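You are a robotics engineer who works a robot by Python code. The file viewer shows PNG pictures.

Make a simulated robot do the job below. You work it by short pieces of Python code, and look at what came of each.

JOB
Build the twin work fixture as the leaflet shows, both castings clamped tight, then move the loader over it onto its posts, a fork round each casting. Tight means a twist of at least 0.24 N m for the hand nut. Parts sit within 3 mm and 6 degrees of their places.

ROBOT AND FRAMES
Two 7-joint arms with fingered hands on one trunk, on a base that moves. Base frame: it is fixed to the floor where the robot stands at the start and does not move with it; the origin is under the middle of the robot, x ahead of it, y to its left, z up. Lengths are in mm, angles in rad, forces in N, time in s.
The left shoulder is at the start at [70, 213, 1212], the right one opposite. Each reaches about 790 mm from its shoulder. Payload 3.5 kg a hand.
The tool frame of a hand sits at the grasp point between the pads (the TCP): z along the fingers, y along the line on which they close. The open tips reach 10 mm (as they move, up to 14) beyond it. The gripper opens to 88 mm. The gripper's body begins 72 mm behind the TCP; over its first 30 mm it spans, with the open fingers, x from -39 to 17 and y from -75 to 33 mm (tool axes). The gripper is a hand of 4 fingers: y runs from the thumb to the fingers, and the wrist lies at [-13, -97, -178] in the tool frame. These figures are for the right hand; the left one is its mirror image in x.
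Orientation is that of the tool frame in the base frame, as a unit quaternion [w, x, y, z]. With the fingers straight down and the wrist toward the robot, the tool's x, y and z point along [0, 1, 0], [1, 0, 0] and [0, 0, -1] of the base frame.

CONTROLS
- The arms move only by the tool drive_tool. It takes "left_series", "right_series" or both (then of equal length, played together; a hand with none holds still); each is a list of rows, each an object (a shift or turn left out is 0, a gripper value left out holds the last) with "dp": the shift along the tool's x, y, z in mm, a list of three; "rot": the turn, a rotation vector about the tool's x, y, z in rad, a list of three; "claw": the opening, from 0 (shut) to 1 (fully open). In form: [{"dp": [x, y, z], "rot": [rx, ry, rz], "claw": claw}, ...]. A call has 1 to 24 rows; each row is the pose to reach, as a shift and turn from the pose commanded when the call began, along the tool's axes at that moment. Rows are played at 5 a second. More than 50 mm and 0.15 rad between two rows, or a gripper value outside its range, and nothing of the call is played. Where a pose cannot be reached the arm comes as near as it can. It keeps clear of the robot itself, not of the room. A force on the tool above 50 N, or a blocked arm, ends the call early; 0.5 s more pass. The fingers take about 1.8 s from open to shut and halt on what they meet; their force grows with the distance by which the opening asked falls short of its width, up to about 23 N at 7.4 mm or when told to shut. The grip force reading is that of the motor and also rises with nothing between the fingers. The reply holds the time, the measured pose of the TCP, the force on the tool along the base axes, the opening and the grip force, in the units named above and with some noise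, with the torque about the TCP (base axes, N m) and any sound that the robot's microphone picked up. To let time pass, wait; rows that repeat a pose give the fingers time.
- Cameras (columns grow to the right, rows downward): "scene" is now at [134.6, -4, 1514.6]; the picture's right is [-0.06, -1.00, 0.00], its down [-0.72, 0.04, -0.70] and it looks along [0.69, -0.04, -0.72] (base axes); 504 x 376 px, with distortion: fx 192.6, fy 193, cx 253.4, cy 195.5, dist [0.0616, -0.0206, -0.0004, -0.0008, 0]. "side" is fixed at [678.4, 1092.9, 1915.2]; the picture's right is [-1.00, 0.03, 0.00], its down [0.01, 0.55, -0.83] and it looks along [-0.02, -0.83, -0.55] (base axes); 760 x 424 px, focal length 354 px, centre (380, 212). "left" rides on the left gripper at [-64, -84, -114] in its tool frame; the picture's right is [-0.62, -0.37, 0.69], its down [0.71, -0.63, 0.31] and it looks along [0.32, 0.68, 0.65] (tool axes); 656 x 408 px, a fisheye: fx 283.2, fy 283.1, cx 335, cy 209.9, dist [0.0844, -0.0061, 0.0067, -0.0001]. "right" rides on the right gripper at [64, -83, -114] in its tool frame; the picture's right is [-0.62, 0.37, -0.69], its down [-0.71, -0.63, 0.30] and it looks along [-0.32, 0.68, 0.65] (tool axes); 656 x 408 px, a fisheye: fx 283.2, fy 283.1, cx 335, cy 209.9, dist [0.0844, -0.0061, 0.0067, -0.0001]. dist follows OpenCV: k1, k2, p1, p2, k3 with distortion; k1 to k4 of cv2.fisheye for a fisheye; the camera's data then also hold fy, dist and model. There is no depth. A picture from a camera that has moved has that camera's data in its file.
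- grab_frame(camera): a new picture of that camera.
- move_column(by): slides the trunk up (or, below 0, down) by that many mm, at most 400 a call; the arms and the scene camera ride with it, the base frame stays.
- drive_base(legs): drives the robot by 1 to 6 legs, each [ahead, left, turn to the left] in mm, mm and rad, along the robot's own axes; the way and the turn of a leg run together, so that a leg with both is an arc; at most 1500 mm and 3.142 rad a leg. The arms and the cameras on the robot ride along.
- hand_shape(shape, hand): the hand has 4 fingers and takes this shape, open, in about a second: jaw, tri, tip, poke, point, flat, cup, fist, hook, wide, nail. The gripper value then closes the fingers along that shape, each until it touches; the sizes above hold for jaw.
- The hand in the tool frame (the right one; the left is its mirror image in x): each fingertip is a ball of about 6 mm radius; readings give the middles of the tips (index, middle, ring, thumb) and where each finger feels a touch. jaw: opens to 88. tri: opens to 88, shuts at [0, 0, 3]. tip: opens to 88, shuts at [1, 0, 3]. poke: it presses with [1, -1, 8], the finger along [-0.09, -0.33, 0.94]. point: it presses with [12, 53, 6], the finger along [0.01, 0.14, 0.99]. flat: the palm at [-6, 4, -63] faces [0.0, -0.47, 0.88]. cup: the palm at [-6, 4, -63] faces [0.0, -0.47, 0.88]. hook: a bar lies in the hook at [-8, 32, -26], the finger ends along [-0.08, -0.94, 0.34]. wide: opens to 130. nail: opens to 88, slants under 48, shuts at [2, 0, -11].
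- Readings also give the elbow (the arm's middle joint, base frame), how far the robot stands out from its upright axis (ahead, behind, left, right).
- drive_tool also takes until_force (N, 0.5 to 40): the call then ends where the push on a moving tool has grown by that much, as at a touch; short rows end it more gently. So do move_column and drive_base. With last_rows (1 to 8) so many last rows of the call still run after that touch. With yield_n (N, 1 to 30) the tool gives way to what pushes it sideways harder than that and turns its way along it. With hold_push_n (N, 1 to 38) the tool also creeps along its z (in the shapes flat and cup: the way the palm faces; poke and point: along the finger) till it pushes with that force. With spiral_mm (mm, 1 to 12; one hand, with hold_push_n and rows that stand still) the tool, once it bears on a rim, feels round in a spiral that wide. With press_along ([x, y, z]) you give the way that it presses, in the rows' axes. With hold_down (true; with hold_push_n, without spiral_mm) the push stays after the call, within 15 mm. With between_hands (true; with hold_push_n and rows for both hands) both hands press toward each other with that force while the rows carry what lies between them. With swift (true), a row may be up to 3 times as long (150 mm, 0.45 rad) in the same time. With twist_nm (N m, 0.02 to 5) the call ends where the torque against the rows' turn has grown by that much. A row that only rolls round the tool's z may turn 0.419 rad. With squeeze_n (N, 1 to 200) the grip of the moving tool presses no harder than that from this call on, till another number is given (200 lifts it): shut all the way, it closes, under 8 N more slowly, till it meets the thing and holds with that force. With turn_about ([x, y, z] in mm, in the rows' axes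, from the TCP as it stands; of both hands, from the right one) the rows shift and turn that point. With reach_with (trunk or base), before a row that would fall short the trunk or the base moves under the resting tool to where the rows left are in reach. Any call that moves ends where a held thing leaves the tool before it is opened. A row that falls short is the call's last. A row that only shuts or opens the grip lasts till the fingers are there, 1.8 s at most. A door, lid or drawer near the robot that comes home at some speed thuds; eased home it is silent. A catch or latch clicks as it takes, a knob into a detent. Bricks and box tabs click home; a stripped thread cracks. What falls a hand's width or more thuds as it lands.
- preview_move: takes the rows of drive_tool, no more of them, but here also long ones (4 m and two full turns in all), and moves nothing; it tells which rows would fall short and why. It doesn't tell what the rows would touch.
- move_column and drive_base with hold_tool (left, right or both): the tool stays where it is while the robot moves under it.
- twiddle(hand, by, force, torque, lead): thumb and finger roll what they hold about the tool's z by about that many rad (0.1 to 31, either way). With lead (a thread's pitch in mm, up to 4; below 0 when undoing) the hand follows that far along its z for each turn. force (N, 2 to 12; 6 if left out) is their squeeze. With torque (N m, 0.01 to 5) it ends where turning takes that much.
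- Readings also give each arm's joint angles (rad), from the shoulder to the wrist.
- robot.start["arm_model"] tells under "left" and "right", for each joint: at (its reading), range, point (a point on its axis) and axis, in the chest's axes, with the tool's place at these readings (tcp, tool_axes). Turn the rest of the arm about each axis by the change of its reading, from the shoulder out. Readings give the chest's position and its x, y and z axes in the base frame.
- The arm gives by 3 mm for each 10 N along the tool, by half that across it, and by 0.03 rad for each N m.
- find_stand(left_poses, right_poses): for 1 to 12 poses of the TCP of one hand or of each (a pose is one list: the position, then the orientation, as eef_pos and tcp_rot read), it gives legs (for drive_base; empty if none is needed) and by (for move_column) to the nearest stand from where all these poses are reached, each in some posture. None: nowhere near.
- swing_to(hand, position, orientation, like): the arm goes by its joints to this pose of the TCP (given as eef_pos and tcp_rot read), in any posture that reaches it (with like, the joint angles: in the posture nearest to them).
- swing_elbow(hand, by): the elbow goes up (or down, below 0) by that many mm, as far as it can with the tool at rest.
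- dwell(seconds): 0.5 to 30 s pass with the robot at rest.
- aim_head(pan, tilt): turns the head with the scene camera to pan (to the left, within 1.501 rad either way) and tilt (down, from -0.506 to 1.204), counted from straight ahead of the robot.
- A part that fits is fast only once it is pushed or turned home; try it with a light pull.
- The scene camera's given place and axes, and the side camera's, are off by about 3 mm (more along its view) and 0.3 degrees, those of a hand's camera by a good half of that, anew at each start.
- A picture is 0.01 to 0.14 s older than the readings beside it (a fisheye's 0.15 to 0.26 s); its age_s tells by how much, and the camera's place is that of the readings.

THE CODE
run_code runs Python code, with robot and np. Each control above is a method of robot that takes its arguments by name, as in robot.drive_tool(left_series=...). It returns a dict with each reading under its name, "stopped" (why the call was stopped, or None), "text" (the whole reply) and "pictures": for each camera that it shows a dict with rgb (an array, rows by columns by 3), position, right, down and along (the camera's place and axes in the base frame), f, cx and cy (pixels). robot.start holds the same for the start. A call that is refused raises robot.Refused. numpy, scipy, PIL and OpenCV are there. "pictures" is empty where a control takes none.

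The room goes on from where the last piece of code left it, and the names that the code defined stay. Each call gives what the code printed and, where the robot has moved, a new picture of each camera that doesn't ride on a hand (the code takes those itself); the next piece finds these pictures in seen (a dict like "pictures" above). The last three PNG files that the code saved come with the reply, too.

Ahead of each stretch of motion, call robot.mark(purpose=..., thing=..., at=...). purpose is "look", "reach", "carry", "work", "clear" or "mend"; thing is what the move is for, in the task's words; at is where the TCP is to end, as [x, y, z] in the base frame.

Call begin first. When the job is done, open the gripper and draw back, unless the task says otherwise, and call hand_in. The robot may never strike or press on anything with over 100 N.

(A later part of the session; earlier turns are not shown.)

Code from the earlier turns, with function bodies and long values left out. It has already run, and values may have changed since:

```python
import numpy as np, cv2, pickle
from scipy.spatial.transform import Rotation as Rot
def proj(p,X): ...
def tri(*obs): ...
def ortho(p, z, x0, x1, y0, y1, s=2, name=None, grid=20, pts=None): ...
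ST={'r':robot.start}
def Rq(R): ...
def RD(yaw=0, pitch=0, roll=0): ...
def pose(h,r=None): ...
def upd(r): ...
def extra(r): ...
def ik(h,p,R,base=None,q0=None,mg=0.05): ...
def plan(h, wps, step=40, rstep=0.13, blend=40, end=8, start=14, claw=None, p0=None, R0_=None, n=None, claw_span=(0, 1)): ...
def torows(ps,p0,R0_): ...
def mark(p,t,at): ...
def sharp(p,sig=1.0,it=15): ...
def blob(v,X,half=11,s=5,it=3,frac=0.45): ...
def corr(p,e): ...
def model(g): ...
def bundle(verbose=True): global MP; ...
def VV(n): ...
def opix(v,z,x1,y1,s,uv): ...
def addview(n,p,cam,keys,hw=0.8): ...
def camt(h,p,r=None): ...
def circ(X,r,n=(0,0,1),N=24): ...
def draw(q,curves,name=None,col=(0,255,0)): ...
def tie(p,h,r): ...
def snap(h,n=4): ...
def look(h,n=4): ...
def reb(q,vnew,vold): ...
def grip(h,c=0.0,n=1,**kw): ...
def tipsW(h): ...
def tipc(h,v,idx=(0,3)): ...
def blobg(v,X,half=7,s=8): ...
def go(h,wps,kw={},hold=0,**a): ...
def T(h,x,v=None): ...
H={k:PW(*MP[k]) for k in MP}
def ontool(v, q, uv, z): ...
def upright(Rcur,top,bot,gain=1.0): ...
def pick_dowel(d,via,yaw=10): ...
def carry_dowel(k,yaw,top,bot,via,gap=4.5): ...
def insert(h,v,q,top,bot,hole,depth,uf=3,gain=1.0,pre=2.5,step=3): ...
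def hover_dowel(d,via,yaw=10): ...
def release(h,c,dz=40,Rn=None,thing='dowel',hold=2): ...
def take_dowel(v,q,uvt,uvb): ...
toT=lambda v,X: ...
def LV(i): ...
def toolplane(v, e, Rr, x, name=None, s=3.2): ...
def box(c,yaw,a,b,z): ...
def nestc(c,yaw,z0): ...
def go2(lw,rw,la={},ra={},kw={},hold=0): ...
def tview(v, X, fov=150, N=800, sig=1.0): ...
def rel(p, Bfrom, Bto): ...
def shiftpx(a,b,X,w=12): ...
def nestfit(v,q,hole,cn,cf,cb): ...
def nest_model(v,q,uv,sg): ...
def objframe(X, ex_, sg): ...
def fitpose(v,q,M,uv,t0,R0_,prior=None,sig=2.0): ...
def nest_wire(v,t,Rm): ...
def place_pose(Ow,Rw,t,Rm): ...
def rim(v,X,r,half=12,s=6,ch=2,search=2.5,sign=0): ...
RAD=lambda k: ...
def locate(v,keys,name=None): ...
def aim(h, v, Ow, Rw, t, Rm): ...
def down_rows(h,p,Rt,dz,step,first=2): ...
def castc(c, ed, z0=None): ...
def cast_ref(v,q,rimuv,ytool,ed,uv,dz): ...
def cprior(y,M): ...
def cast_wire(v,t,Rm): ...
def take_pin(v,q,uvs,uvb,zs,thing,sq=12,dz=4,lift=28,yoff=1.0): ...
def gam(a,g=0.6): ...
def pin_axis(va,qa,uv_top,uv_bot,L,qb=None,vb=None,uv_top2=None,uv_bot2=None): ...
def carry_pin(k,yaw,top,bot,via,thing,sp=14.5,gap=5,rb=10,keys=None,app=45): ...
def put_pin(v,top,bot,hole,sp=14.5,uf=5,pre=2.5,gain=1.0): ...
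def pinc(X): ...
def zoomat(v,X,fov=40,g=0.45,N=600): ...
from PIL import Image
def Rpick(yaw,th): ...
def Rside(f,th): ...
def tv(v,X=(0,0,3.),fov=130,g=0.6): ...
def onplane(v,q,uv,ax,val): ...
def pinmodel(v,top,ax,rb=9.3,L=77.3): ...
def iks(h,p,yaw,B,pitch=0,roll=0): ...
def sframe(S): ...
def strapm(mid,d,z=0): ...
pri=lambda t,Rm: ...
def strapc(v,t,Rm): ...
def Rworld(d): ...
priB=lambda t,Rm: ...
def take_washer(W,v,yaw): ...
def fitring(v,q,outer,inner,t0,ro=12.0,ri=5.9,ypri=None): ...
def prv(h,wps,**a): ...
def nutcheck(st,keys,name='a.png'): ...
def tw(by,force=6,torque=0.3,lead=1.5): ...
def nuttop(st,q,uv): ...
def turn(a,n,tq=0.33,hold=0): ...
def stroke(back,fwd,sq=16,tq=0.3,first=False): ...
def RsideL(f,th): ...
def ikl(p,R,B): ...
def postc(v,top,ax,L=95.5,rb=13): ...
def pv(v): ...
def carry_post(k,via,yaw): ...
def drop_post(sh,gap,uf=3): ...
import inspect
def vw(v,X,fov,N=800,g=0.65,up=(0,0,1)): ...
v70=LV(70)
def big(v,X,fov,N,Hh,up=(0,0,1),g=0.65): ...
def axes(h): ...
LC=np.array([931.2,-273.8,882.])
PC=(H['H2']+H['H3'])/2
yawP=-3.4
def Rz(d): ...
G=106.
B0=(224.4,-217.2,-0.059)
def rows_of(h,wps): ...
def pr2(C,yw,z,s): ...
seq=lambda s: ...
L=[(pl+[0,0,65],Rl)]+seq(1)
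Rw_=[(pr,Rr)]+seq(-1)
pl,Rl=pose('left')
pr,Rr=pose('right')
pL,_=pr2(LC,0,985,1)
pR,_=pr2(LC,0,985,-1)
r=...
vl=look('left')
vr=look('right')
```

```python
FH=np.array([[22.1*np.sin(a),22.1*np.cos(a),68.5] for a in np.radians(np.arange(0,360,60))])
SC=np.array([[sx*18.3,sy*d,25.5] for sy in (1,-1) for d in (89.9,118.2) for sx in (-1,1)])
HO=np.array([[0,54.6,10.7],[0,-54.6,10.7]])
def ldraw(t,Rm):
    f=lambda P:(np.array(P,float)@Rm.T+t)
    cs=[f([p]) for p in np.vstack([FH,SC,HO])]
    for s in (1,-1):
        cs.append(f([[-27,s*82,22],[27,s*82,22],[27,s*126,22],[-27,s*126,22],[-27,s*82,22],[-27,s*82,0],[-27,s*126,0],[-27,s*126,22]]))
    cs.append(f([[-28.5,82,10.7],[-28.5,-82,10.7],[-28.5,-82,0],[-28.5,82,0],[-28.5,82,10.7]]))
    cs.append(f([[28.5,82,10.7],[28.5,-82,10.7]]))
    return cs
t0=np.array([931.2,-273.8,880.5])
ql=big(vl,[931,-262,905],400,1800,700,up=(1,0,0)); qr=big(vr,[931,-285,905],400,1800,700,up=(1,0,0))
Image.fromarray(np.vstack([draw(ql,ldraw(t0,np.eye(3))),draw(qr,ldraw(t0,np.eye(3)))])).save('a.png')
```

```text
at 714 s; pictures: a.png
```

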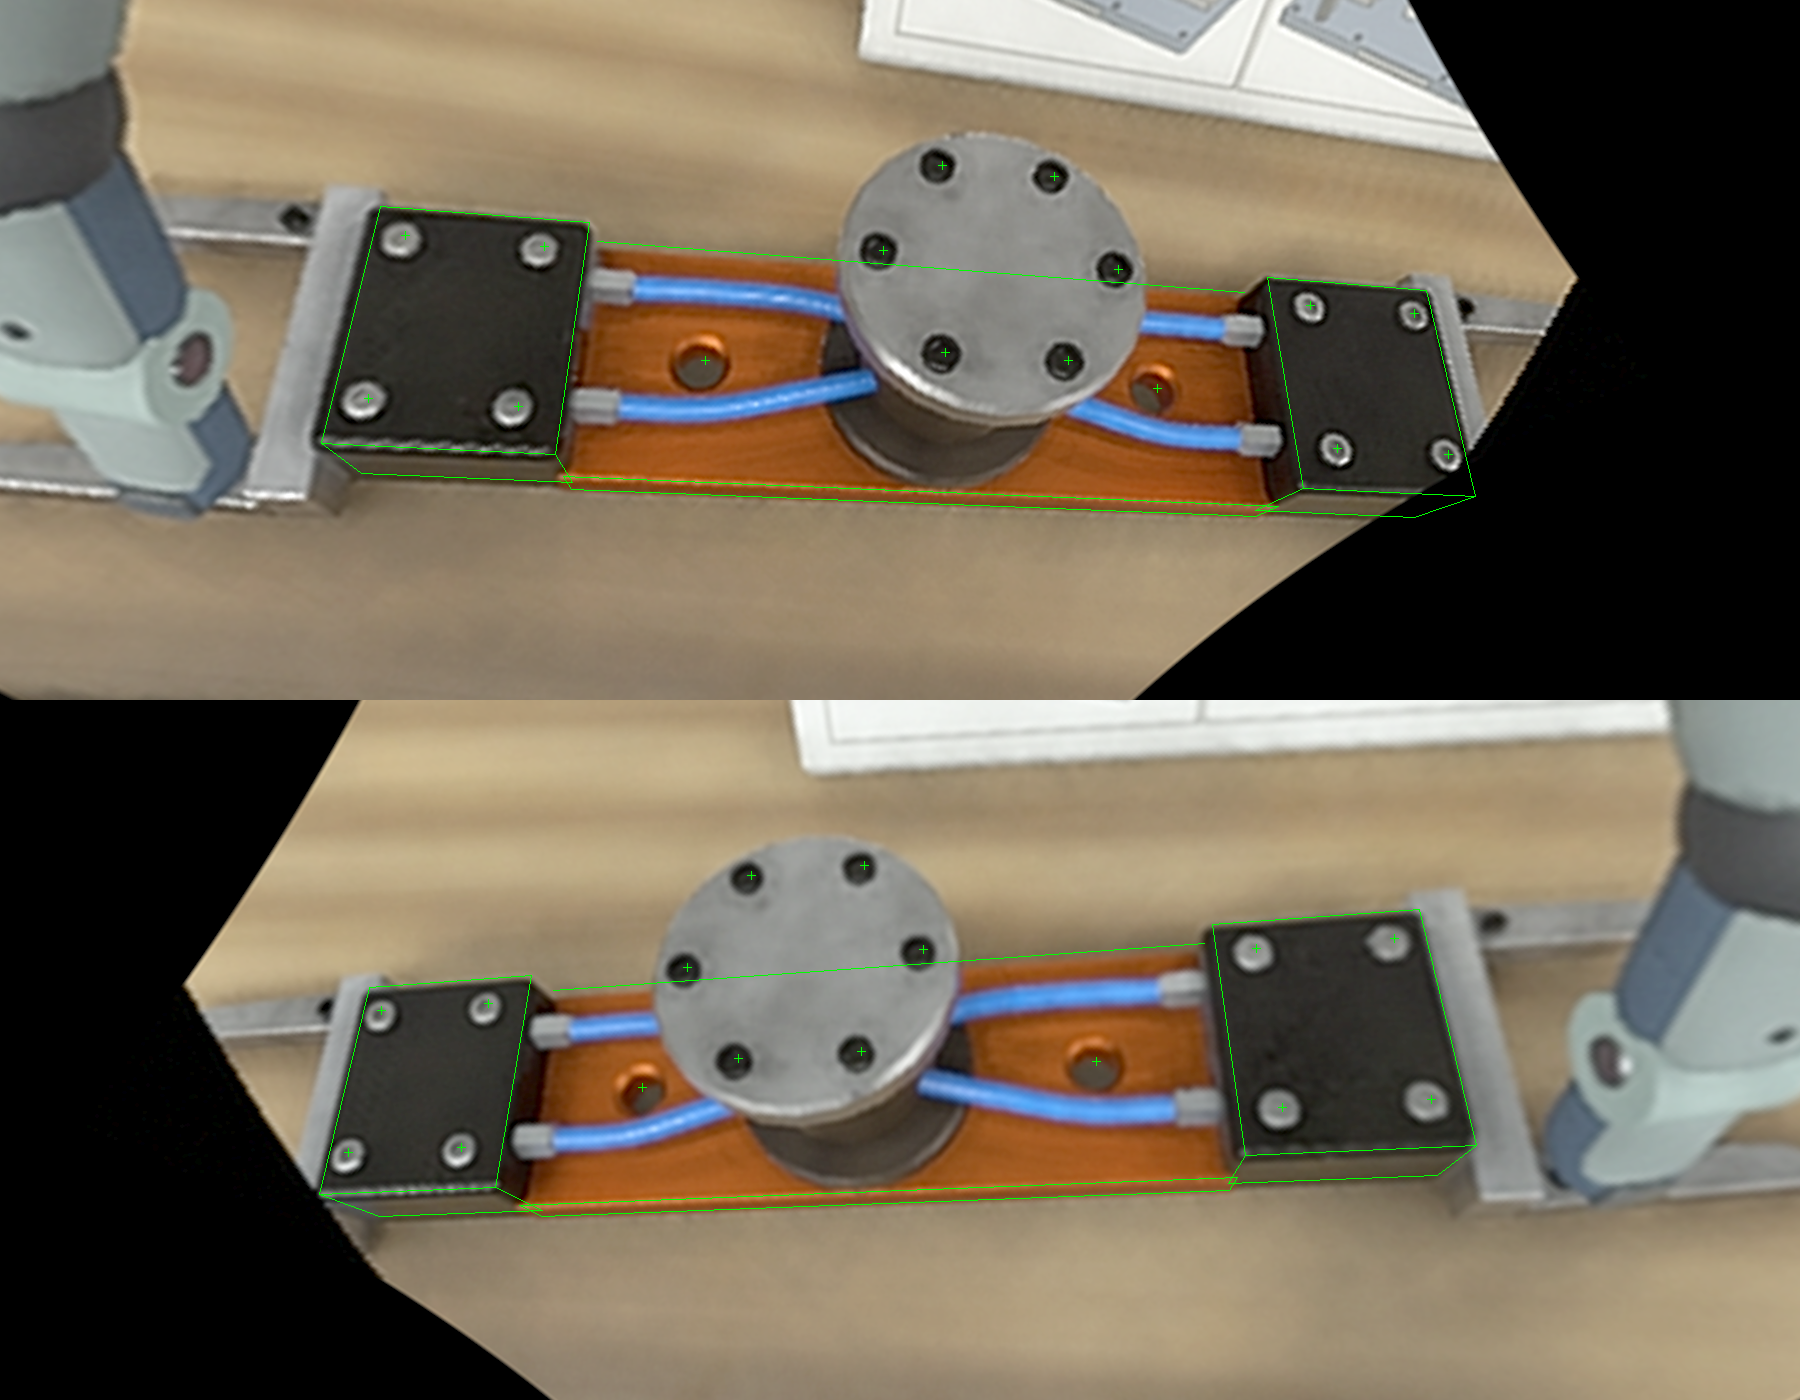

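```python
import cv2
from scipy.ndimage import map_coordinates, gaussian_filter
from scipy.optimize import least_squares
def patch(v,X,Rm,half=8,s=0.2):
    g=np.arange(-half,half+1e-6,s); A,B=np.meshgrid(g,g,indexing='ij')
    P=X+A[...,None]*Rm[:,0]+B[...,None]*Rm[:,1]
    uv=proj(v,P.reshape(-1,3)); img=(v['f32'] if 'f32' in v else v['rgb'].astype(float)).mean(2)
    Hh,W=img.shape
    ok=(uv[:,0]>1).all() and (uv[:,0]<W-2).all() and (uv[:,1]>1).all() and (uv[:,1]<Hh-2).all()
    return g,A,B,map_coordinates(img,[uv[:,1],uv[:,0]],order=3,mode='nearest').reshape(A.shape),ok
def blob(v,X,Rm,r,sign):
    c=np.zeros(2)
    for it in range(6):
        g,A,B,I,ok=patch(v,X+Rm[:,:2]@c,Rm,r+2.5)
        if not ok: return None
        d=np.hypot(A,B); bg=np.median(I[(d>r+1.0)&(d<r+2.5)]); fg=np.percentile(sign*I[d<r],60)*sign
        if sign*(fg-bg)<12: return None
        w=np.clip(((I-bg)/(fg-bg)-0.25)/0.4,0,1)*(d<r+1.8)
        c+=np.array([(w*A).sum(),(w*B).sum()])/w.sum()
    area=w.sum()*0.04
    if not 0.5<area/(np.pi*r*r)<1.8 or np.linalg.norm(c)>5: return None
    return X+Rm[:,:2]@c
LM=np.vstack([FH,SC]); LS=[-1]*6+[1]*8; LRd=[3.3]*6+[4.2]*8
def ldet(v,t,Rm,skip=()):
    o={}
    for i,(m,s,r) in enumerate(zip(LM,LS,LRd)):
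        if i in skip: continue
        X=blob(v,t+Rm@m,Rm,r,s)
        if X is not None: o[i]=proj(v,[X])[0]
    return o
def lfit(v,t,Rm,skip=(),its=2,quiet=False):
    for it in range(its):
        o=ldet(v,t,Rm,skip); idx=list(o); uv=np.array([o[i] for i in idx])
        f=lambda x:(proj(v,LM[idx]@(Rot.from_rotvec(x[3:]*1e-2).as_matrix()@Rm).T+t+x[:3])-uv).ravel()
        s=least_squares(f,np.zeros(6),loss='soft_l1',f_scale=0.4)
        t=t+s.x[:3]; Rm=Rot.from_rotvec(s.x[3:]*1e-2).as_matrix()@Rm
    if not quiet: print('n',len(idx),'rms px',round(float(np.sqrt(np.mean(s.fun**2))),2),'t',t.round(2),'rot deg',np.degrees(Rot.from_matrix(Rm).as_rotvec()).round(2))
    return t,Rm,o
tl,Rml,ol=lfit(vl,t0,np.eye(3)); tr,Rmr,orr=lfit(vr,t0,np.eye(3))
for i in range(14):
    if i in ol and i in orr:
        X,e=tri((vl,ol[i]),(vr,orr[i])); print(i,(X-t0-LM[i]).round(1),np.round(e,1))
print(vl['eef'],vr['eef'])
```

```text
n 13 rms px 0.17 t [ 930.29 -272.91  880.97] rot deg [-0.15  0.49  0.03]
n 14 rms px 0.19 t [ 930.41 -272.84  879.99] rot deg [-0.05  0.58  0.12]
0 [-0.1  0.9 -0.2] [0.1 0.1]
1 [-0.2  1.  -0.1] [0.2 0.2]
2 [-0.3  1.   0.2] [0.1 0.1]
3 [-0.2  1.   0.1] [0.1 0.1]
4 [-0.2  0.9  0. ] [0.1 0.1]
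5 [-0.1  0.9 -0.2] [0.1 0.1]
6 [-0.2  1.6 -1.3] [0.1 0.1]
7 [-0.7  1.4 -0.8] [0.2 0.2]
8 [-0.2  1.4 -1.3] [0.1 0.1]
9 [-0.7  1.3 -0.9] [0.2 0.2]
10 [-0.6  1.2  1.1] [0.1 0.1]
11 [-1.3  1.3  1.1] [0.2 0.2]
13 [-1.5  1.9  1.6] [0.2 0.2]
[ 931.  -165.5  985. ] [ 931.1 -378.2  985.7]
at 714 s; pictures: none, as the robot has not moved
```

```python
LC=np.array([930.4,-272.9,882.]); G=104.5
for c in (0.8,(1.0,0.8)):
    try:
        ps=plan('left',[pr2(LC,0,896,1)],claw=c,step=25,end=5)
        print(c,[(np.round(p[0],1).tolist(),p[2]) for p in ps])
    except Exception as e: print(c,'err',e)
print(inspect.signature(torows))
```

```text
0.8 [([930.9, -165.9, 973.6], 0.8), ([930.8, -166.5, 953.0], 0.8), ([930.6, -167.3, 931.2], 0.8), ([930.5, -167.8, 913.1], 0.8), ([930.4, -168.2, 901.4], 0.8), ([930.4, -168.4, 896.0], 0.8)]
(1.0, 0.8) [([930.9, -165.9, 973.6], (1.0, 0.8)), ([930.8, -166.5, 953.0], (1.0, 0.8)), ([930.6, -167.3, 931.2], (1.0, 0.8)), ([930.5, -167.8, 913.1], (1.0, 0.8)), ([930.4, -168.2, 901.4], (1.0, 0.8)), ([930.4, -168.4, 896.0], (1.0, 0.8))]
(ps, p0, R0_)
at 714 s; pictures: none, as the robot has not moved
```

```python
mark('reach','loader',pr2(LC,0,896,1)[0].tolist())
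r=go2([pr2(LC,0,920,1)],[pr2(LC,0,920,-1)],la=dict(claw=0.8,step=25,end=8),ra=dict(claw=0.8,step=25,end=8))
r=go2([pr2(LC,0,896,1)],[pr2(LC,0,896,-1)],la=dict(step=5,start=5,end=4),ra=dict(step=5,start=5,end=4),kw=dict(until_force=5),hold=1)
print(r['left_fingertips'],r['right_fingertips'],r['left_touch'],r['right_touch'])
vl=look('left'); vr=look('right')
Image.fromarray(np.hstack([gam(vl['rgb'],0.7),gam(vr['rgb'],0.7)])).save('a.png')
tl,Rml,ol=lfit(vl,tl,Rml); tr,Rmr,orr=lfit(vr,tr,Rmr)
for v,t,Rm,s in ((vl,tl,Rml,1),(vr,tr,Rmr,-1)):
    print('TCP in loader',(Rm.T@(v['eef']-t)).round(2), np.degrees(Rot.from_matrix(Rm.T@v['Rt']@RD(0).T).as_rotvec()).round(2))
Image.fromarray(np.hstack([tv(vl)['rgb'],tv(vr)['rgb']])).save('b.png')
```

```text
left t 715.4 pos [ 928.9 -169.9  919.9] yaw 0.2 z [-0.0, 0.003, -1.0] F [-0.5, 0.0, -0.8] M [0.03, 0.0, -0.02] w 73.8 gf 0.0 stop None
right t 715.4 pos [ 930.6 -378.3  921.2] yaw -0.2 z [-0.003, -0.003, -1.0] F [0.2, 0.0, -0.3] M [0.0, 0.0, 0.0] w 72.4 gf 0.2 stop None
  > left joints allow a turn about the tool's z of: [0.873, -0.524]
  > right joints allow a turn about the tool's z of: [0.524, -0.524]
left t 718.1 pos [ 930.  -165.9  896.7] yaw -0.3 z [-0.001, 0.001, -1.0] F [0.3, 0.8, 0.5] M [0.01, 0.03, 0.02] w 68.8 gf 0.2 stop None
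right t 718.1 pos [ 932.9 -376.1  894.4] yaw -0.2 z [-0.003, -0.003, -1.0] F [-0.2, -0.5, 1.5] M [-0.01, 0.04, 0.0] w 72.4 gf 0.0 stop None
  > left joints allow a turn about the tool's z of: [0.698, -0.524]
  > right joints allow a turn about the tool's z of: [0.524, -0.524]
Traceback (most recent call last):
  File "code198", line 4, in <module>
    print(r['left_fingertips'],r['right_fingertips'],r['left_touch'],r['right_touch'])
                                                     ~^^^^^^^^^^^^^^
KeyError: 'left_touch'
at 718 s; pictures: scene, side
```

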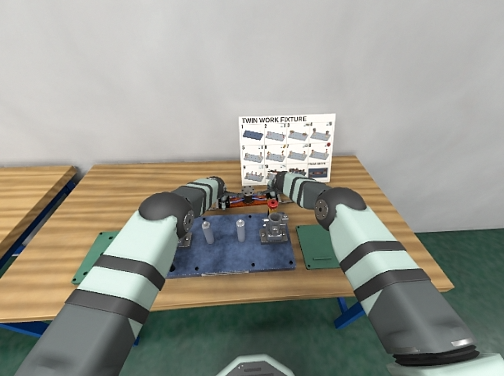

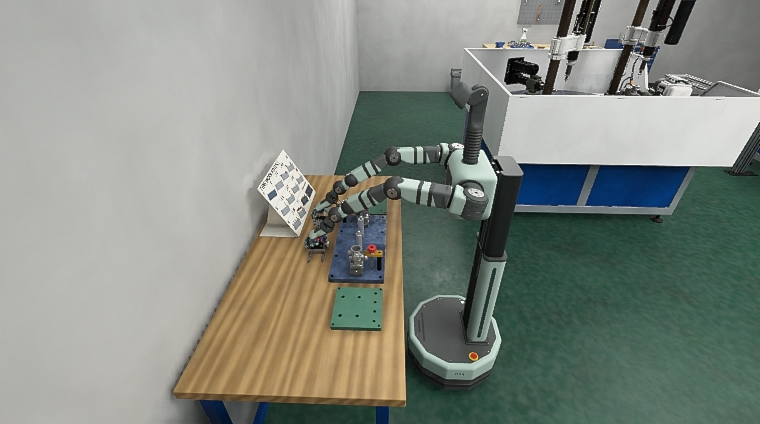

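```python
r=ST['r']; print(r['left_fingertips'],r['right_fingertips'])
vl=look('left'); vr=look('right')
Image.fromarray(np.hstack([gam(vl['rgb'],0.7),gam(vr['rgb'],0.7)])).save('a.png')
tl,Rml,ol=lfit(vl,tl,Rml); tr,Rmr,orr=lfit(vr,tr,Rmr)
def inl(v,t,Rm): print('TCP in loader',(Rm.T@(v['eef']-t)).round(2), np.degrees(Rot.from_matrix(Rm.T@v['Rt']@RD(0).T).as_rotvec()).round(2))
inl(vl,tl,Rml); inl(vr,tr,Rmr)
Image.fromarray(np.hstack([draw(tv(vl),ldraw(tl,Rml)),draw(tv(vr),ldraw(tr,Rmr))])).save('b.png')
```

```text
[[-7.6, 41.4, 2.9], [6.6, 41.3, 2.6], [21.3, -6.6, -47.1], [-0.7, -42.1, 2.2]] [[6.4, 40.7, 4.0], [-8.2, 42.1, 2.9], [-20.9, -6.4, -46.0], [-0.1, -42.4, 3.2]]
n 6 rms px 0.55 t [ 930.68 -271.69  880.67] rot deg [0.32 0.12 0.58]
n 5 rms px 0.2 t [ 931.59 -272.4   881.09] rot deg [0.16 0.68 0.22]
TCP in loader [  0.35 105.88  15.44] [-0.16 -0.06 -0.88]
TCP in loader [   0.75 -103.66   13.62] [-0.35 -0.49 -0.37]
at 718 s; pictures: a.png, b.png
```

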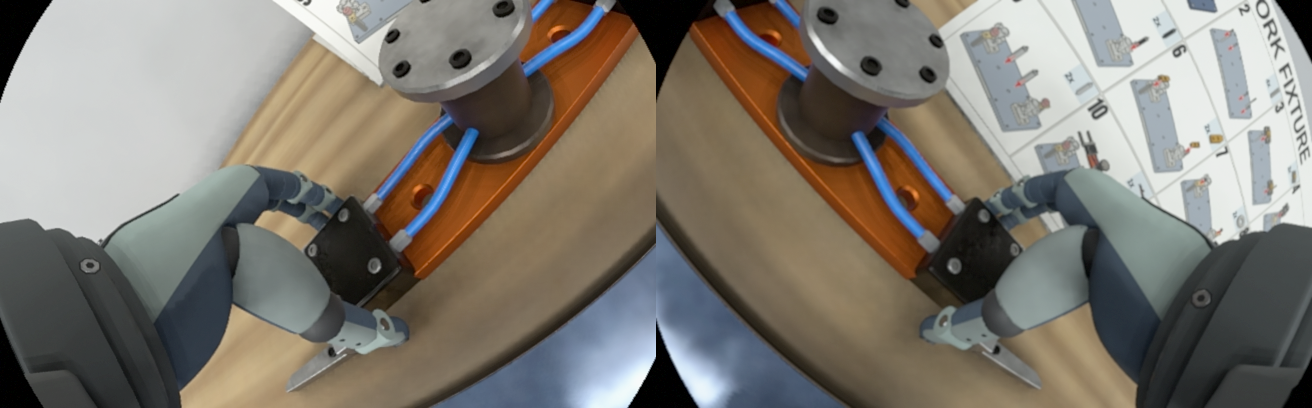

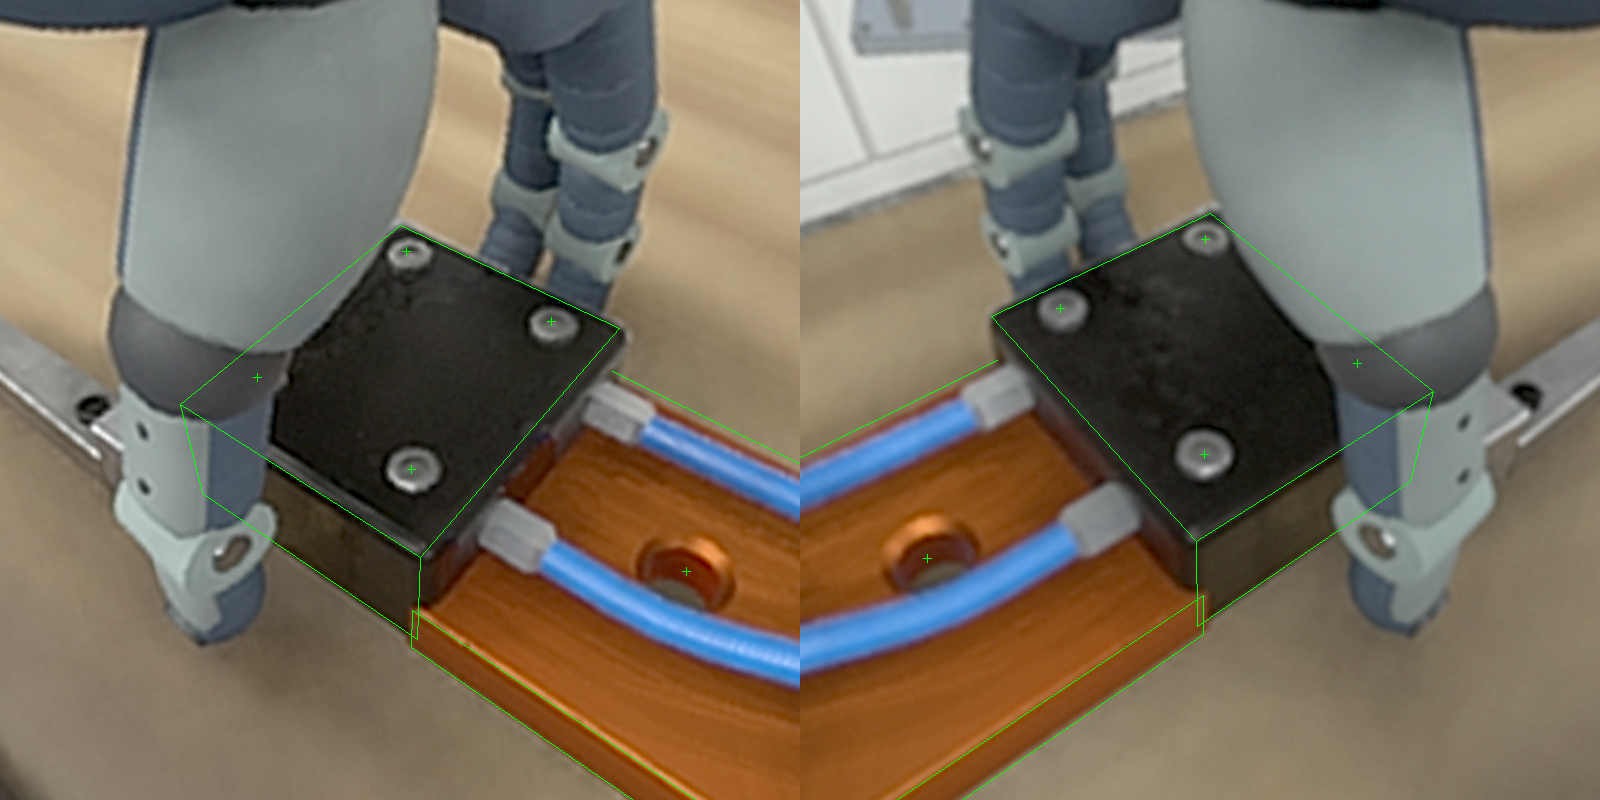

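```python
def both(r):
    for h in ('left','right'): print('  ',h,'F',r[h+'_wrist_force'],'M',r[h+'_moment'],'w',r[h+'_grip_width'],'gf',r[h+'_finger_force'],'touch',r.get(h+'_touch'),'pos',r[h+'_eef_pos'])
    print('  t',r['clock'],'stopped',r['stopped'])
r=upd(robot.drive_tool(left_series=[{'claw':0.0}]*2,right_series=[{'claw':0.0}]*2,squeeze_n=200)); both(r)
print(r['left_fingertips'],r['right_fingertips'])
vl=look('left'); vr=look('right')
tl,Rml,ol=lfit(vl,tl,Rml); tr,Rmr,orr=lfit(vr,tr,Rmr); inl(vl,tl,Rml); inl(vr,tr,Rmr)
vl_g,vr_g=vl,vr
def rigid(steps,about=None,dl=None,dr=None,**kw):
    # steps: list of (shift in base frame, yaw deg) from the present commanded poses
    ser={}
    P={h:pose(h) for h in ('left','right')}
    c=(P['left'][0]+P['right'][0])/2 if about is None else np.array(about,float)
    for h,ex in (('left',dl),('right',dr)):
        p,R=P[h]; rows=[]
        for i,(d,yw) in enumerate(steps):
            Q=Rz(yw); dd=np.array(d,float)+(Q-np.eye(3))@(p-c)
            if ex is not None: dd=dd+np.array(ex,float)*min(1,(i+1)/max(1,len(steps)-2))
            rows.append({'dp':(R.T@dd).tolist(),'rot':(R.T@np.array([0,0,np.radians(yw)])).tolist()})
        ser[h+'_series']=rows
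    r=upd(robot.drive_tool(**ser,**kw)); both(r); extra(r); return r
ok=all(48<ST['r'][h+'_grip_width']<58 for h in ('left','right'))
if ok:
    mark('carry','loader',pr2(PC,yawP,1012,1)[0].tolist())
    r=rigid([([0,0,z],0) for z in (2,6,11,15,15,15)])
    vl=look('left'); vr=look('right')
    tl,Rml,ol=lfit(vl,tl+vl['eef']-vl_g['eef'],Rml); tr,Rmr,orr=lfit(vr,tr+vr['eef']-vr_g['eef'],Rmr); inl(vl,tl,Rml); inl(vr,tr,Rmr)
Image.fromarray(np.hstack([draw(tv(vl),ldraw(tl,Rml)),draw(tv(vr),ldraw(tr,Rmr))])).save('b.png')
```

```text
left F [2.6, -0.3, 0.3] M [-0.02, 0.01, 0.04] w 46.0 gf 22.8 touch [[-7.8, 29.7, 3.4], [7.1, 29.1, 2.6], None, [0.8, -27.2, 3.0]] pos [930.5, -167.7, 896.9]
   right F [-0.1, -0.3, 0.1] M [-0.02, 0.0, 0.01] w 50.4 gf 22.9 touch [[6.7, 28.7, 4.2], [-6.9, 29.1, 2.8], None, [-0.1, -26.8, 2.7]] pos [933.1, -376.0, 894.0]
  t 719.8 stopped None
[[-8.3, 32.2, 2.6], [7.3, 31.9, 2.7], [21.2, -4.5, -51.8], [-0.4, -31.0, 2.5]] [[7.5, 32.3, 4.0], [-7.1, 32.2, 2.5], [-21.4, -5.5, -49.6], [-1.0, -31.0, 3.2]]
n 6 rms px 0.69 t [ 931.19 -272.78  880.71] rot deg [0.31 0.12 0.71]
n 5 rms px 0.19 t [ 932.11 -272.28  880.9 ] rot deg [0.13 0.58 0.18]
TCP in loader [  0.57 105.17  15.63] [-0.23 -0.05 -0.97]
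TCP in loader [   0.53 -103.7    13.34] [-0.32 -0.38 -0.32]
at 720 s; pictures: scene, side, b.png
```

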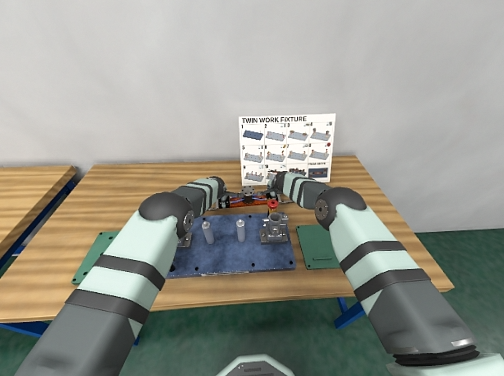

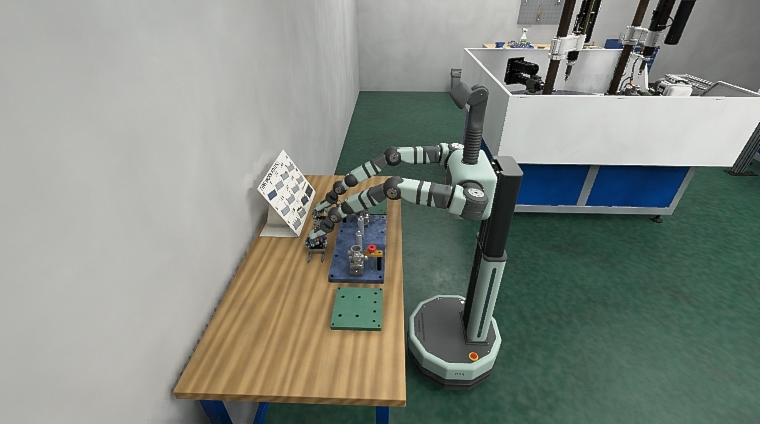

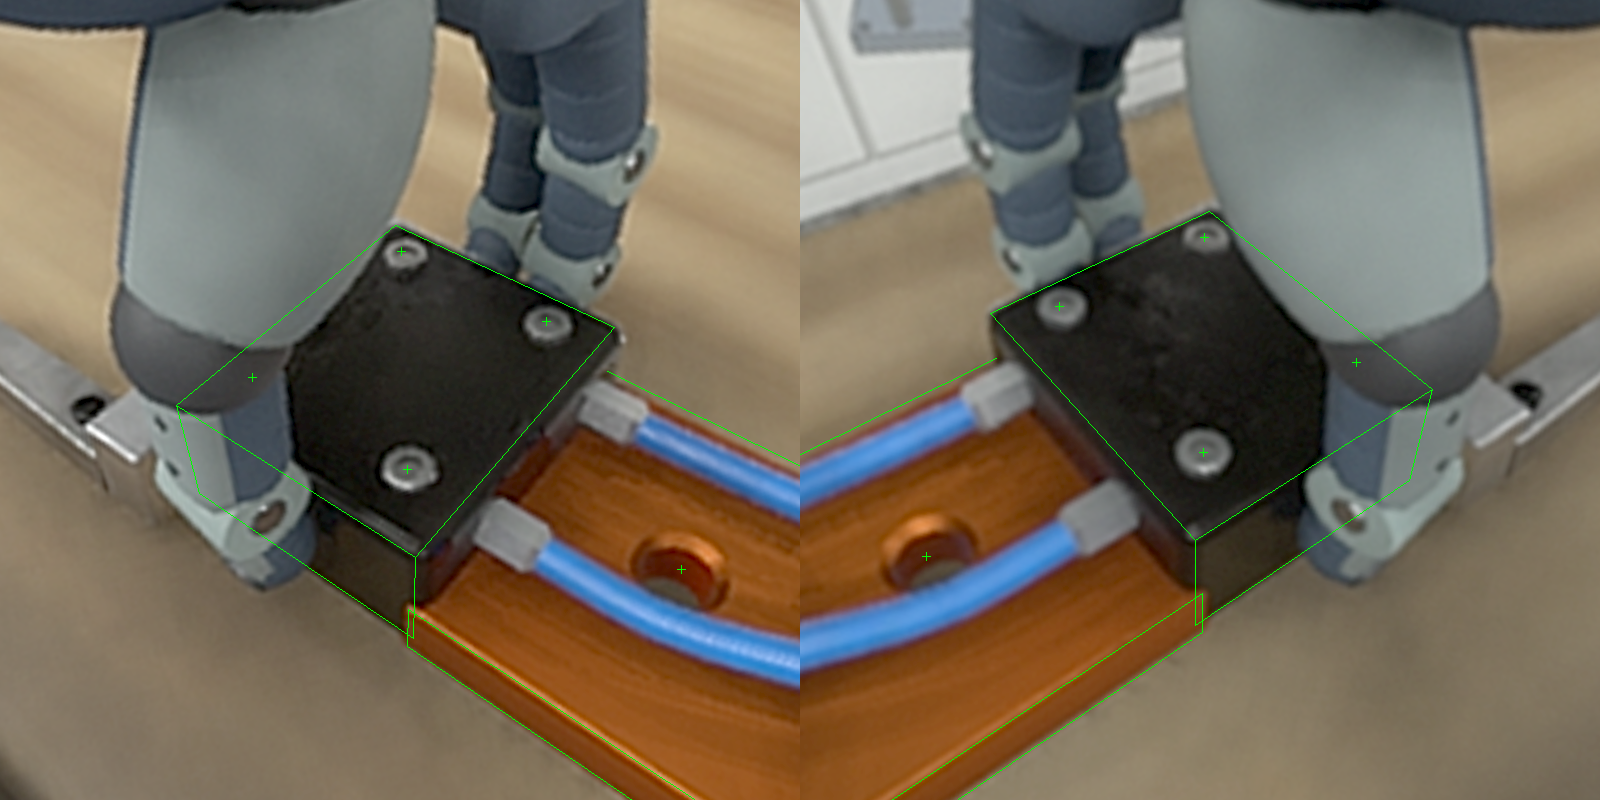

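```python
mark('carry','loader',pr2(PC,yawP,1012,1)[0].tolist())
r=rigid([([0,0,z],0) for z in (2,6,11,15,15,15)])
def carry_pose(vnew,vold,t,Rm):
    D=vnew['Rt']@vold['Rt'].T
    return vnew['eef']+D@(t-vold['eef']), D@Rm
def see_loader():
    global vl,vr,tl,Rml,tr,Rmr,ol,orr
    a=look('left'); b=look('right')
    tl,Rml,ol=lfit(a,*carry_pose(a,vl,tl,Rml)); tr,Rmr,orr=lfit(b,*carry_pose(b,vr,tr,Rmr)); vl,vr=a,b
    inl(vl,tl,Rml); inl(vr,tr,Rmr)
see_loader()
Image.fromarray(np.hstack([draw(tv(vl),ldraw(tl,Rml)),draw(tv(vr),ldraw(tr,Rmr))])).save('b.png')
```

```text
left F [-0.1, 1.6, -7.6] M [-0.03, 0.01, 0.04] w 44.8 gf 23.2 touch [[-7.8, 27.3, 2.8], [7.0, 27.7, 2.7], None, [0.4, -28.0, 4.1]] pos [930.5, -166.3, 910.3]
   right F [0.2, -1.6, -7.5] M [0.01, 0.01, -0.03] w 45.4 gf 22.4 touch [[6.9, 29.2, 3.6], [-6.9, 29.5, 3.3], None, [-0.3, -26.8, 2.8]] pos [930.7, -375.7, 910.6]
  t 721.9 stopped None
  > left_touch: [[-7.8, 27.3, 2.8], [7.0, 27.7, 2.7], -, [0.4, -28.0, 4.1]]
  > right_touch: [[6.9, 29.2, 3.6], [-6.9, 29.5, 3.3], -, [-0.3, -26.8, 2.8]]
  > left joints allow a turn about the tool's z of: [0.873, -0.524]
  > right joints allow a turn about the tool's z of: [0.524, -0.524]
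n 6 rms px 0.37 t [ 929.95 -272.45  894.16] rot deg [-0.08 -0.08  0.29]
n 7 rms px 1.21 t [ 931.05 -272.76  895.48] rot deg [-0.64  0.01 -0.58]
TCP in loader [  1.11 106.12  16.29] [ 0.22  0.29 -0.59]
TCP in loader [   0.7  -103.1    13.96] [0.43 0.22 0.4 ]
at 722 s; pictures: scene, side, b.png
```

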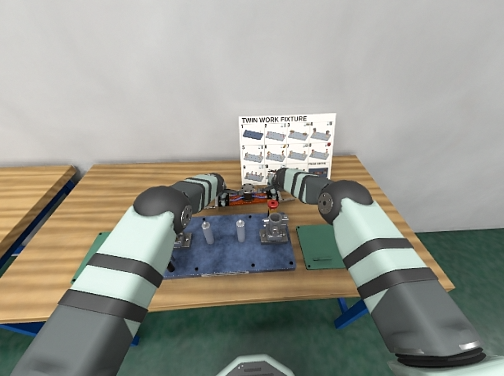

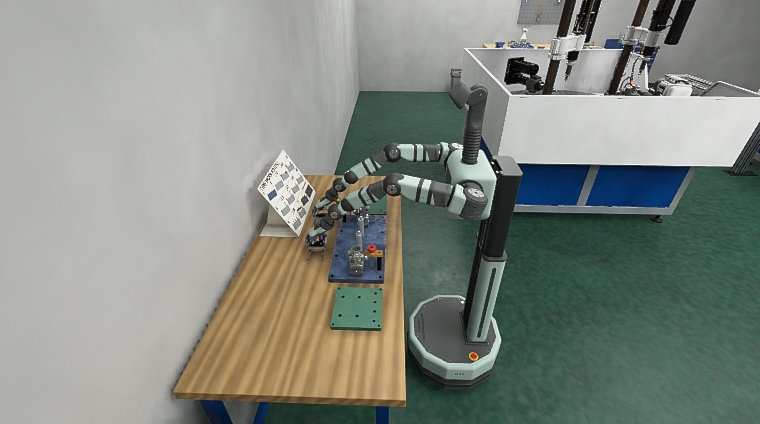

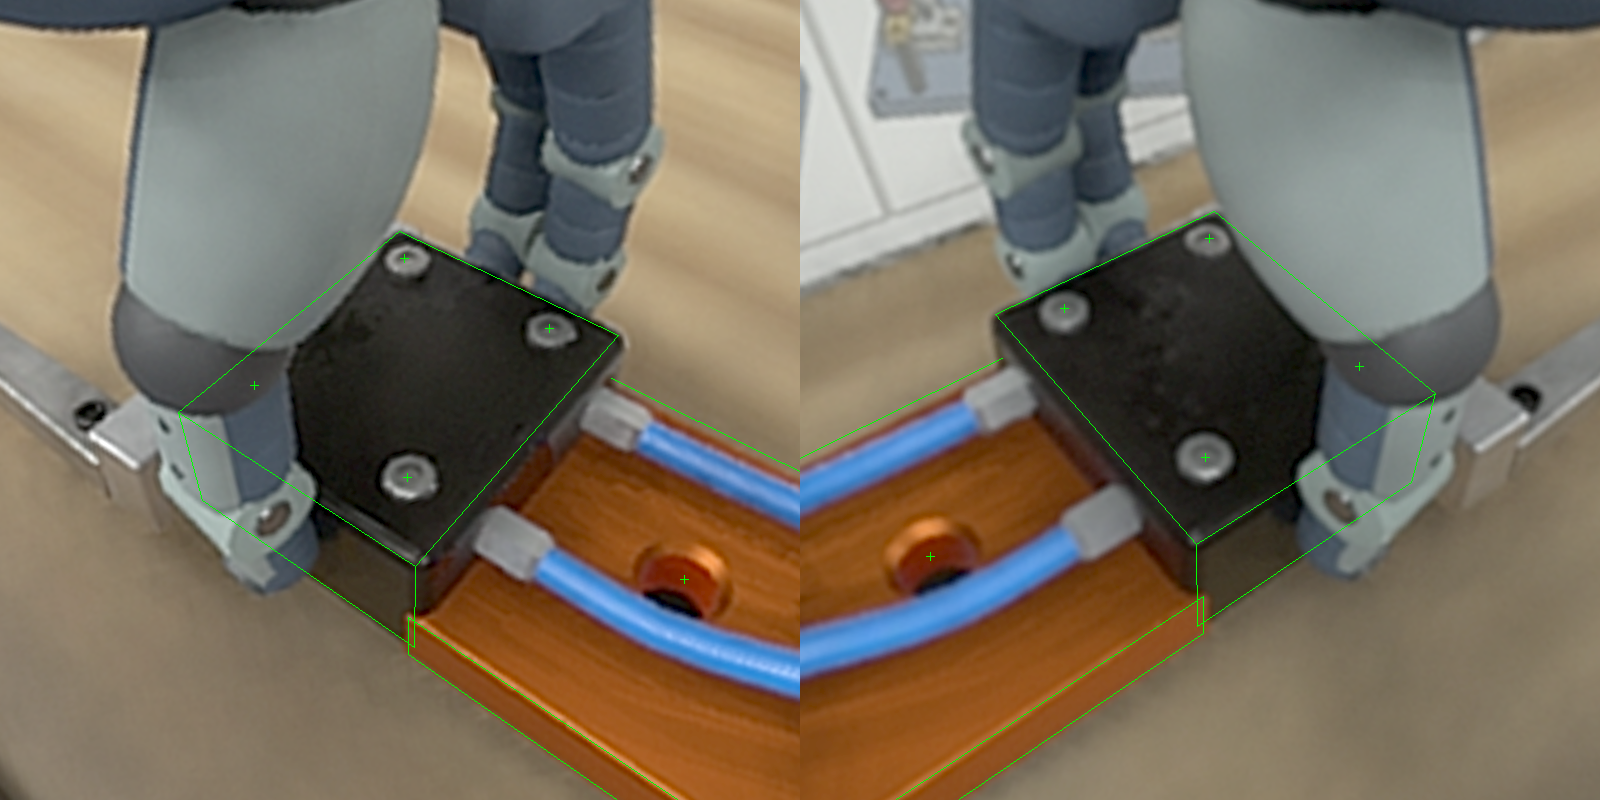

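```python
c0=np.array([930.5,-272.6,895.0])
c1=np.array([PC[0]+30,PC[1]-1.8,1040.])
ps=plan('left',[(np.array([918,-270,1043.]),RD(0)),(c1,RD(yawP))],p0=c0,R0_=RD(0),step=20,blend=45,start=7,end=5)
steps=[]
for p,R,_ in ps:
    yw=np.degrees(Rot.from_matrix(R@RD(0).T).as_rotvec()[2]); steps.append((p-c0,yw-0.0)); print(p.round(1),round(yw,2))
steps+= [steps[-1]]*2
print(len(steps))
```

```text
[ 929.6 -272.4  905.2] 0.0
[ 928.  -272.1  924.6] 0.0
[ 926.3 -271.7  944.3] 0.0
[ 924.7 -271.4  964. ] 0.0
[ 923.  -271.   983.6] 0.0
[ 921.2 -270.6 1003.1] 0.0
[ 917.1 -268.6 1019.5] 0.0
[ 909.5 -264.4 1031.4] 0.0
[ 898.7 -258.1 1039. ] -0.01
[ 884.5 -249.6 1042.1] -0.01
[ 867.8 -239.4 1042. ] -0.02
[ 851.  -229.1 1041.7] -0.03
[ 834.1 -218.8 1041.4] -0.03
[ 817.3 -208.6 1041. ] -0.04
[ 800.4 -198.3 1040.7] -0.05
[ 783.6 -188.  1040.4] -0.05
[ 771.1 -180.4 1040.1] -0.06
[ 765.5 -177.  1040. ] -0.06
20
at 722 s; pictures: none, as the robot has not moved
```

```python
import types
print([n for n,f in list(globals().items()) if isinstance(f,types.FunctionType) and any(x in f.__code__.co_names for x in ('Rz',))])
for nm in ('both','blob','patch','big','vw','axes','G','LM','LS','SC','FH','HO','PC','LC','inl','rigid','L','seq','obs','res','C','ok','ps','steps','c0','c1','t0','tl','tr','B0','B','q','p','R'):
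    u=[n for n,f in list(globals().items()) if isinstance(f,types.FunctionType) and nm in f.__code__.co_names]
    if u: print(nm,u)
def Rz(a): return Rot.from_euler('z',a).as_matrix()
def Rzd(d): return Rz(np.radians(d))
print(np.degrees(Rot.from_matrix(RD(-3.4)@RD(0).T).as_rotvec()))
def pr2(C,yw,z,s): 
    p=np.array(C,float)+Rzd(yw)@np.array([0,s*G,0]); p[2]=z; return (p,RD(yw))
def rigid_rows(steps,about=None,dl=None,dr=None):
    ser={}
    P={h:pose(h) for h in ('left','right')}
    c=(P['left'][0]+P['right'][0])/2 if about is None else np.array(about,float)
    for h,ex in (('left',dl),('right',dr)):
        p,R=P[h]; rows=[]
        for i,(d,yw) in enumerate(steps):
            Q=Rzd(yw); dd=np.array(d,float)+(Q-np.eye(3))@(p-c)
            if ex is not None: dd=dd+np.array(ex,float)*min(1,(i+1)/max(1,len(steps)-2))
            rows.append({'dp':(R.T@dd).tolist(),'rot':(R.T@np.array([0,0,np.radians(yw)])).tolist()})
        ser[h+'_series']=rows
    return ser
def rigid(steps,about=None,dl=None,dr=None,**kw):
    r=upd(robot.drive_tool(**rigid_rows(steps,about,dl,dr),**kw)); both(r); return r
ps=plan('left',[(np.array([918,-270,1043.]),RD(0)),(c1,RD(yawP))],p0=c0,R0_=RD(0),step=20,blend=45,start=7,end=5)
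steps=[(p-c0,np.degrees(Rot.from_matrix(R@RD(0).T).as_rotvec()[2])) for p,R,_ in ps]; steps+=[steps[-1]]*2
print([round(s[1],2) for s in steps])
print(robot.preview_move(**rigid_rows(steps))['text'])
```

```text
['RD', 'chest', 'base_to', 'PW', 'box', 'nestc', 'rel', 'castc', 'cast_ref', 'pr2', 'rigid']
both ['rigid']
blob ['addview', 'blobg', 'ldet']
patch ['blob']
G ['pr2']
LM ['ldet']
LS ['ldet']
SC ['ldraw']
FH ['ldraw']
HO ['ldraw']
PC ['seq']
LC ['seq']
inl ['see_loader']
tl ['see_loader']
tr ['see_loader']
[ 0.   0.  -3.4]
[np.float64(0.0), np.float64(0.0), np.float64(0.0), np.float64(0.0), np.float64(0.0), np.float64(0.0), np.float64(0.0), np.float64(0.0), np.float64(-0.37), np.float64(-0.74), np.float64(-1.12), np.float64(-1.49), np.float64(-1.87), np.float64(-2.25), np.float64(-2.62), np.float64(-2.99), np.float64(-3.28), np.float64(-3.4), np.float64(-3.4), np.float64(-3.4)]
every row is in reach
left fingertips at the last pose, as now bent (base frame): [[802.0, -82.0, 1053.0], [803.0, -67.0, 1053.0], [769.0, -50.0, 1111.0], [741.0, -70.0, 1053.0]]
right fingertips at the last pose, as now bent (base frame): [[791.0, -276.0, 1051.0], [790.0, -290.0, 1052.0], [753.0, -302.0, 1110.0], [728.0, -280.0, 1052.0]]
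at 722 s; pictures: scene, side
```

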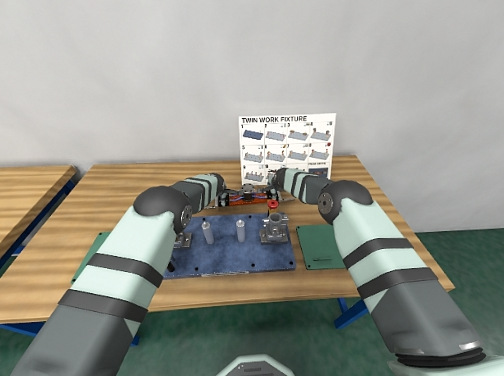

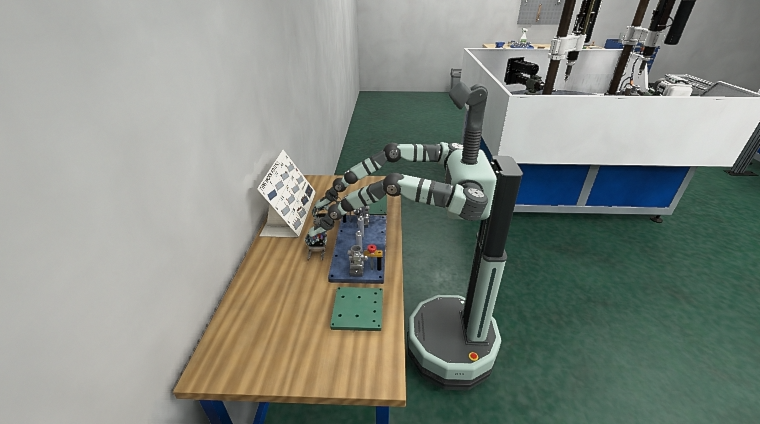

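```python
mark('carry','loader',pr2(PC,yawP,1013,1)[0].tolist())
r=rigid(steps)
see_loader()
vlA,vrA,tlA,RmlA,trA,RmrA=vl,vr,tl,Rml,tr,Rmr
Image.fromarray(np.hstack([gam(vl['rgb'],0.7),gam(vr['rgb'],0.7)])).save('a.png')
def postd(k):
    c=H[k][:2]; return [circ(np.r_[c,997.6],13,40),circ(np.r_[c,902.1],13,40),circ(np.r_[c,997.6],5,20),np.array([np.r_[c,1013.5]])]
ql=big(vl,[745,-150,1010],300,1600,800,up=(1,0,0)); qr=big(vr,[745,-200,1010],300,1600,800,up=(1,0,0))
Image.fromarray(np.vstack([draw(ql,ldraw(tl,Rml)+postd('H2')+postd('H3')),draw(qr,ldraw(tr,Rmr)+postd('H2')+postd('H3'))])).save('b.png')
```

```text
left F [-0.2, -0.7, -7.4] M [-0.01, -0.02, -0.08] w 43.8 gf 23.0 touch [[-8.4, 26.2, 3.2], [6.9, 28.0, 2.8], None, [-1.2, -27.6, 2.6]] pos [771.8, -72.2, 1055.0]
   right F [1.7, 0.1, -7.4] M [-0.04, 0.01, 0.01] w 45.3 gf 23.5 touch [[7.4, 28.9, 4.5], [-6.7, 29.4, 3.0], None, [0.1, -26.8, 3.2]] pos [758.4, -280.9, 1055.5]
  t 726.9 stopped None
n 6 rms px 0.23 t [ 764.35 -178.26 1038.93] rot deg [-0.52  0.38 -3.58]
n 7 rms px 0.51 t [ 765.08 -177.77 1039.55] rot deg [-0.9   0.22 -4.04]
TCP in loader [  0.72 106.16  17.07] [ 0.49 -0.04  0.1 ]
TCP in loader [   0.55 -103.58   14.32] [0.75 0.26 0.55]
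Traceback (most recent call last):
  File "code204", line 9, in <module>
    Image.fromarray(np.vstack([draw(ql,ldraw(tl,Rml)+postd('H2')+postd('H3')),draw(qr,ldraw(tr,Rmr)+postd('H2')+postd('H3'))])).save('b.png')
                                                     ~~~~~^^^^^^
  File "code204", line 7, in postd
    c=H[k][:2]; return [circ(np.r_[c,997.6],13,40),circ(np.r_[c,902.1],13,40),circ(np.r_[c,997.6],5,20),np.array([np.r_[c,1013.5]])]
                        ~~~~^^^^^^^^^^^^^^^^^^^^^^
  File "code17", line 18, in circ
    n=np.array(n,float); n/=np.linalg.norm(n); u=np.cross(n,[1,0.1,0.01]); u/=np.linalg.norm(u); w=np.cross(n,u); t=np.linspace(0,2*np.pi,N+1)
                                                 ~~~~~~~~^^^^^^^^^^^^^^^^
ValueError: At least one array has zero dimension
at 727 s; pictures: scene, side, a.png
```

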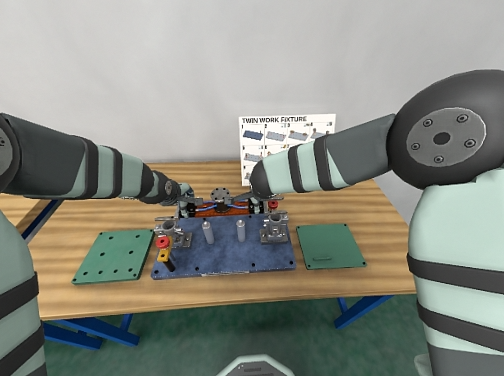

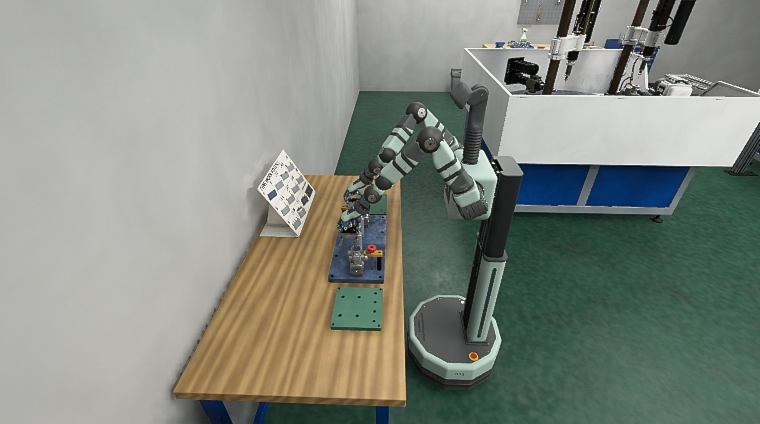

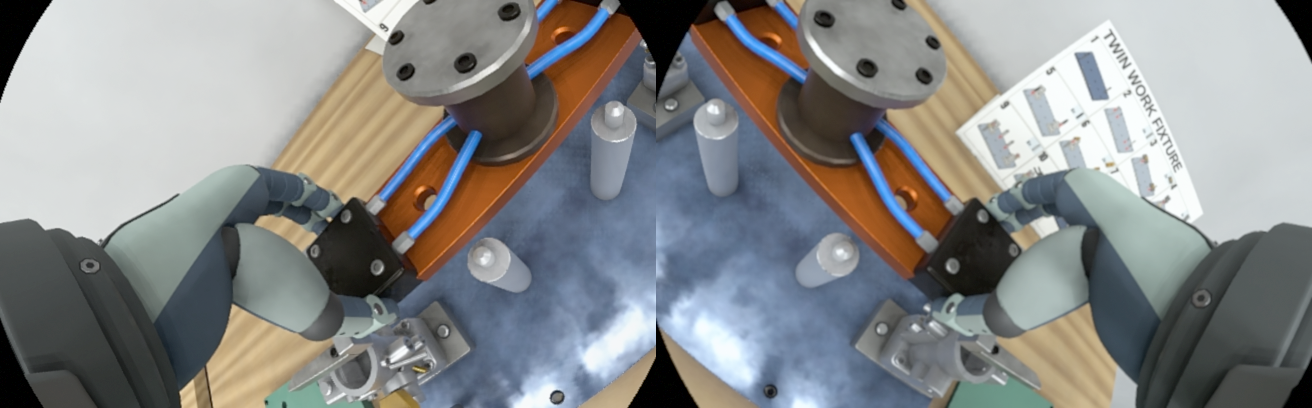

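```python
def postd(k,c=None):
    c=H[k][:2] if c is None else c; return [circ(np.r_[c,997.6],13,(0,0,1)),circ(np.r_[c,902.1],13,(0,0,1)),circ(np.r_[c,997.6],5,(0,0,1)),np.array([np.r_[c,1013.5]])]
def holed(t,Rm): return [circ(t+Rm@h,r,Rm[:,2]) for h in HO for r in (5.6,7)]
ql=big(vl,[745,-165,1010],260,1800,800,up=(1,0,0)); qr=big(vr,[745,-185,1010],260,1800,800,up=(1,0,0))
Image.fromarray(np.vstack([draw(ql,ldraw(tl,Rml)+holed(tl,Rml)+postd('H2')+postd('H3')),draw(qr,ldraw(tr,Rmr)+holed(tr,Rmr)+postd('H2')+postd('H3'))])).save('b.png')
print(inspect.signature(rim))
```

```text
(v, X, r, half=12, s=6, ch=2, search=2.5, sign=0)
at 727 s; pictures: b.png
```

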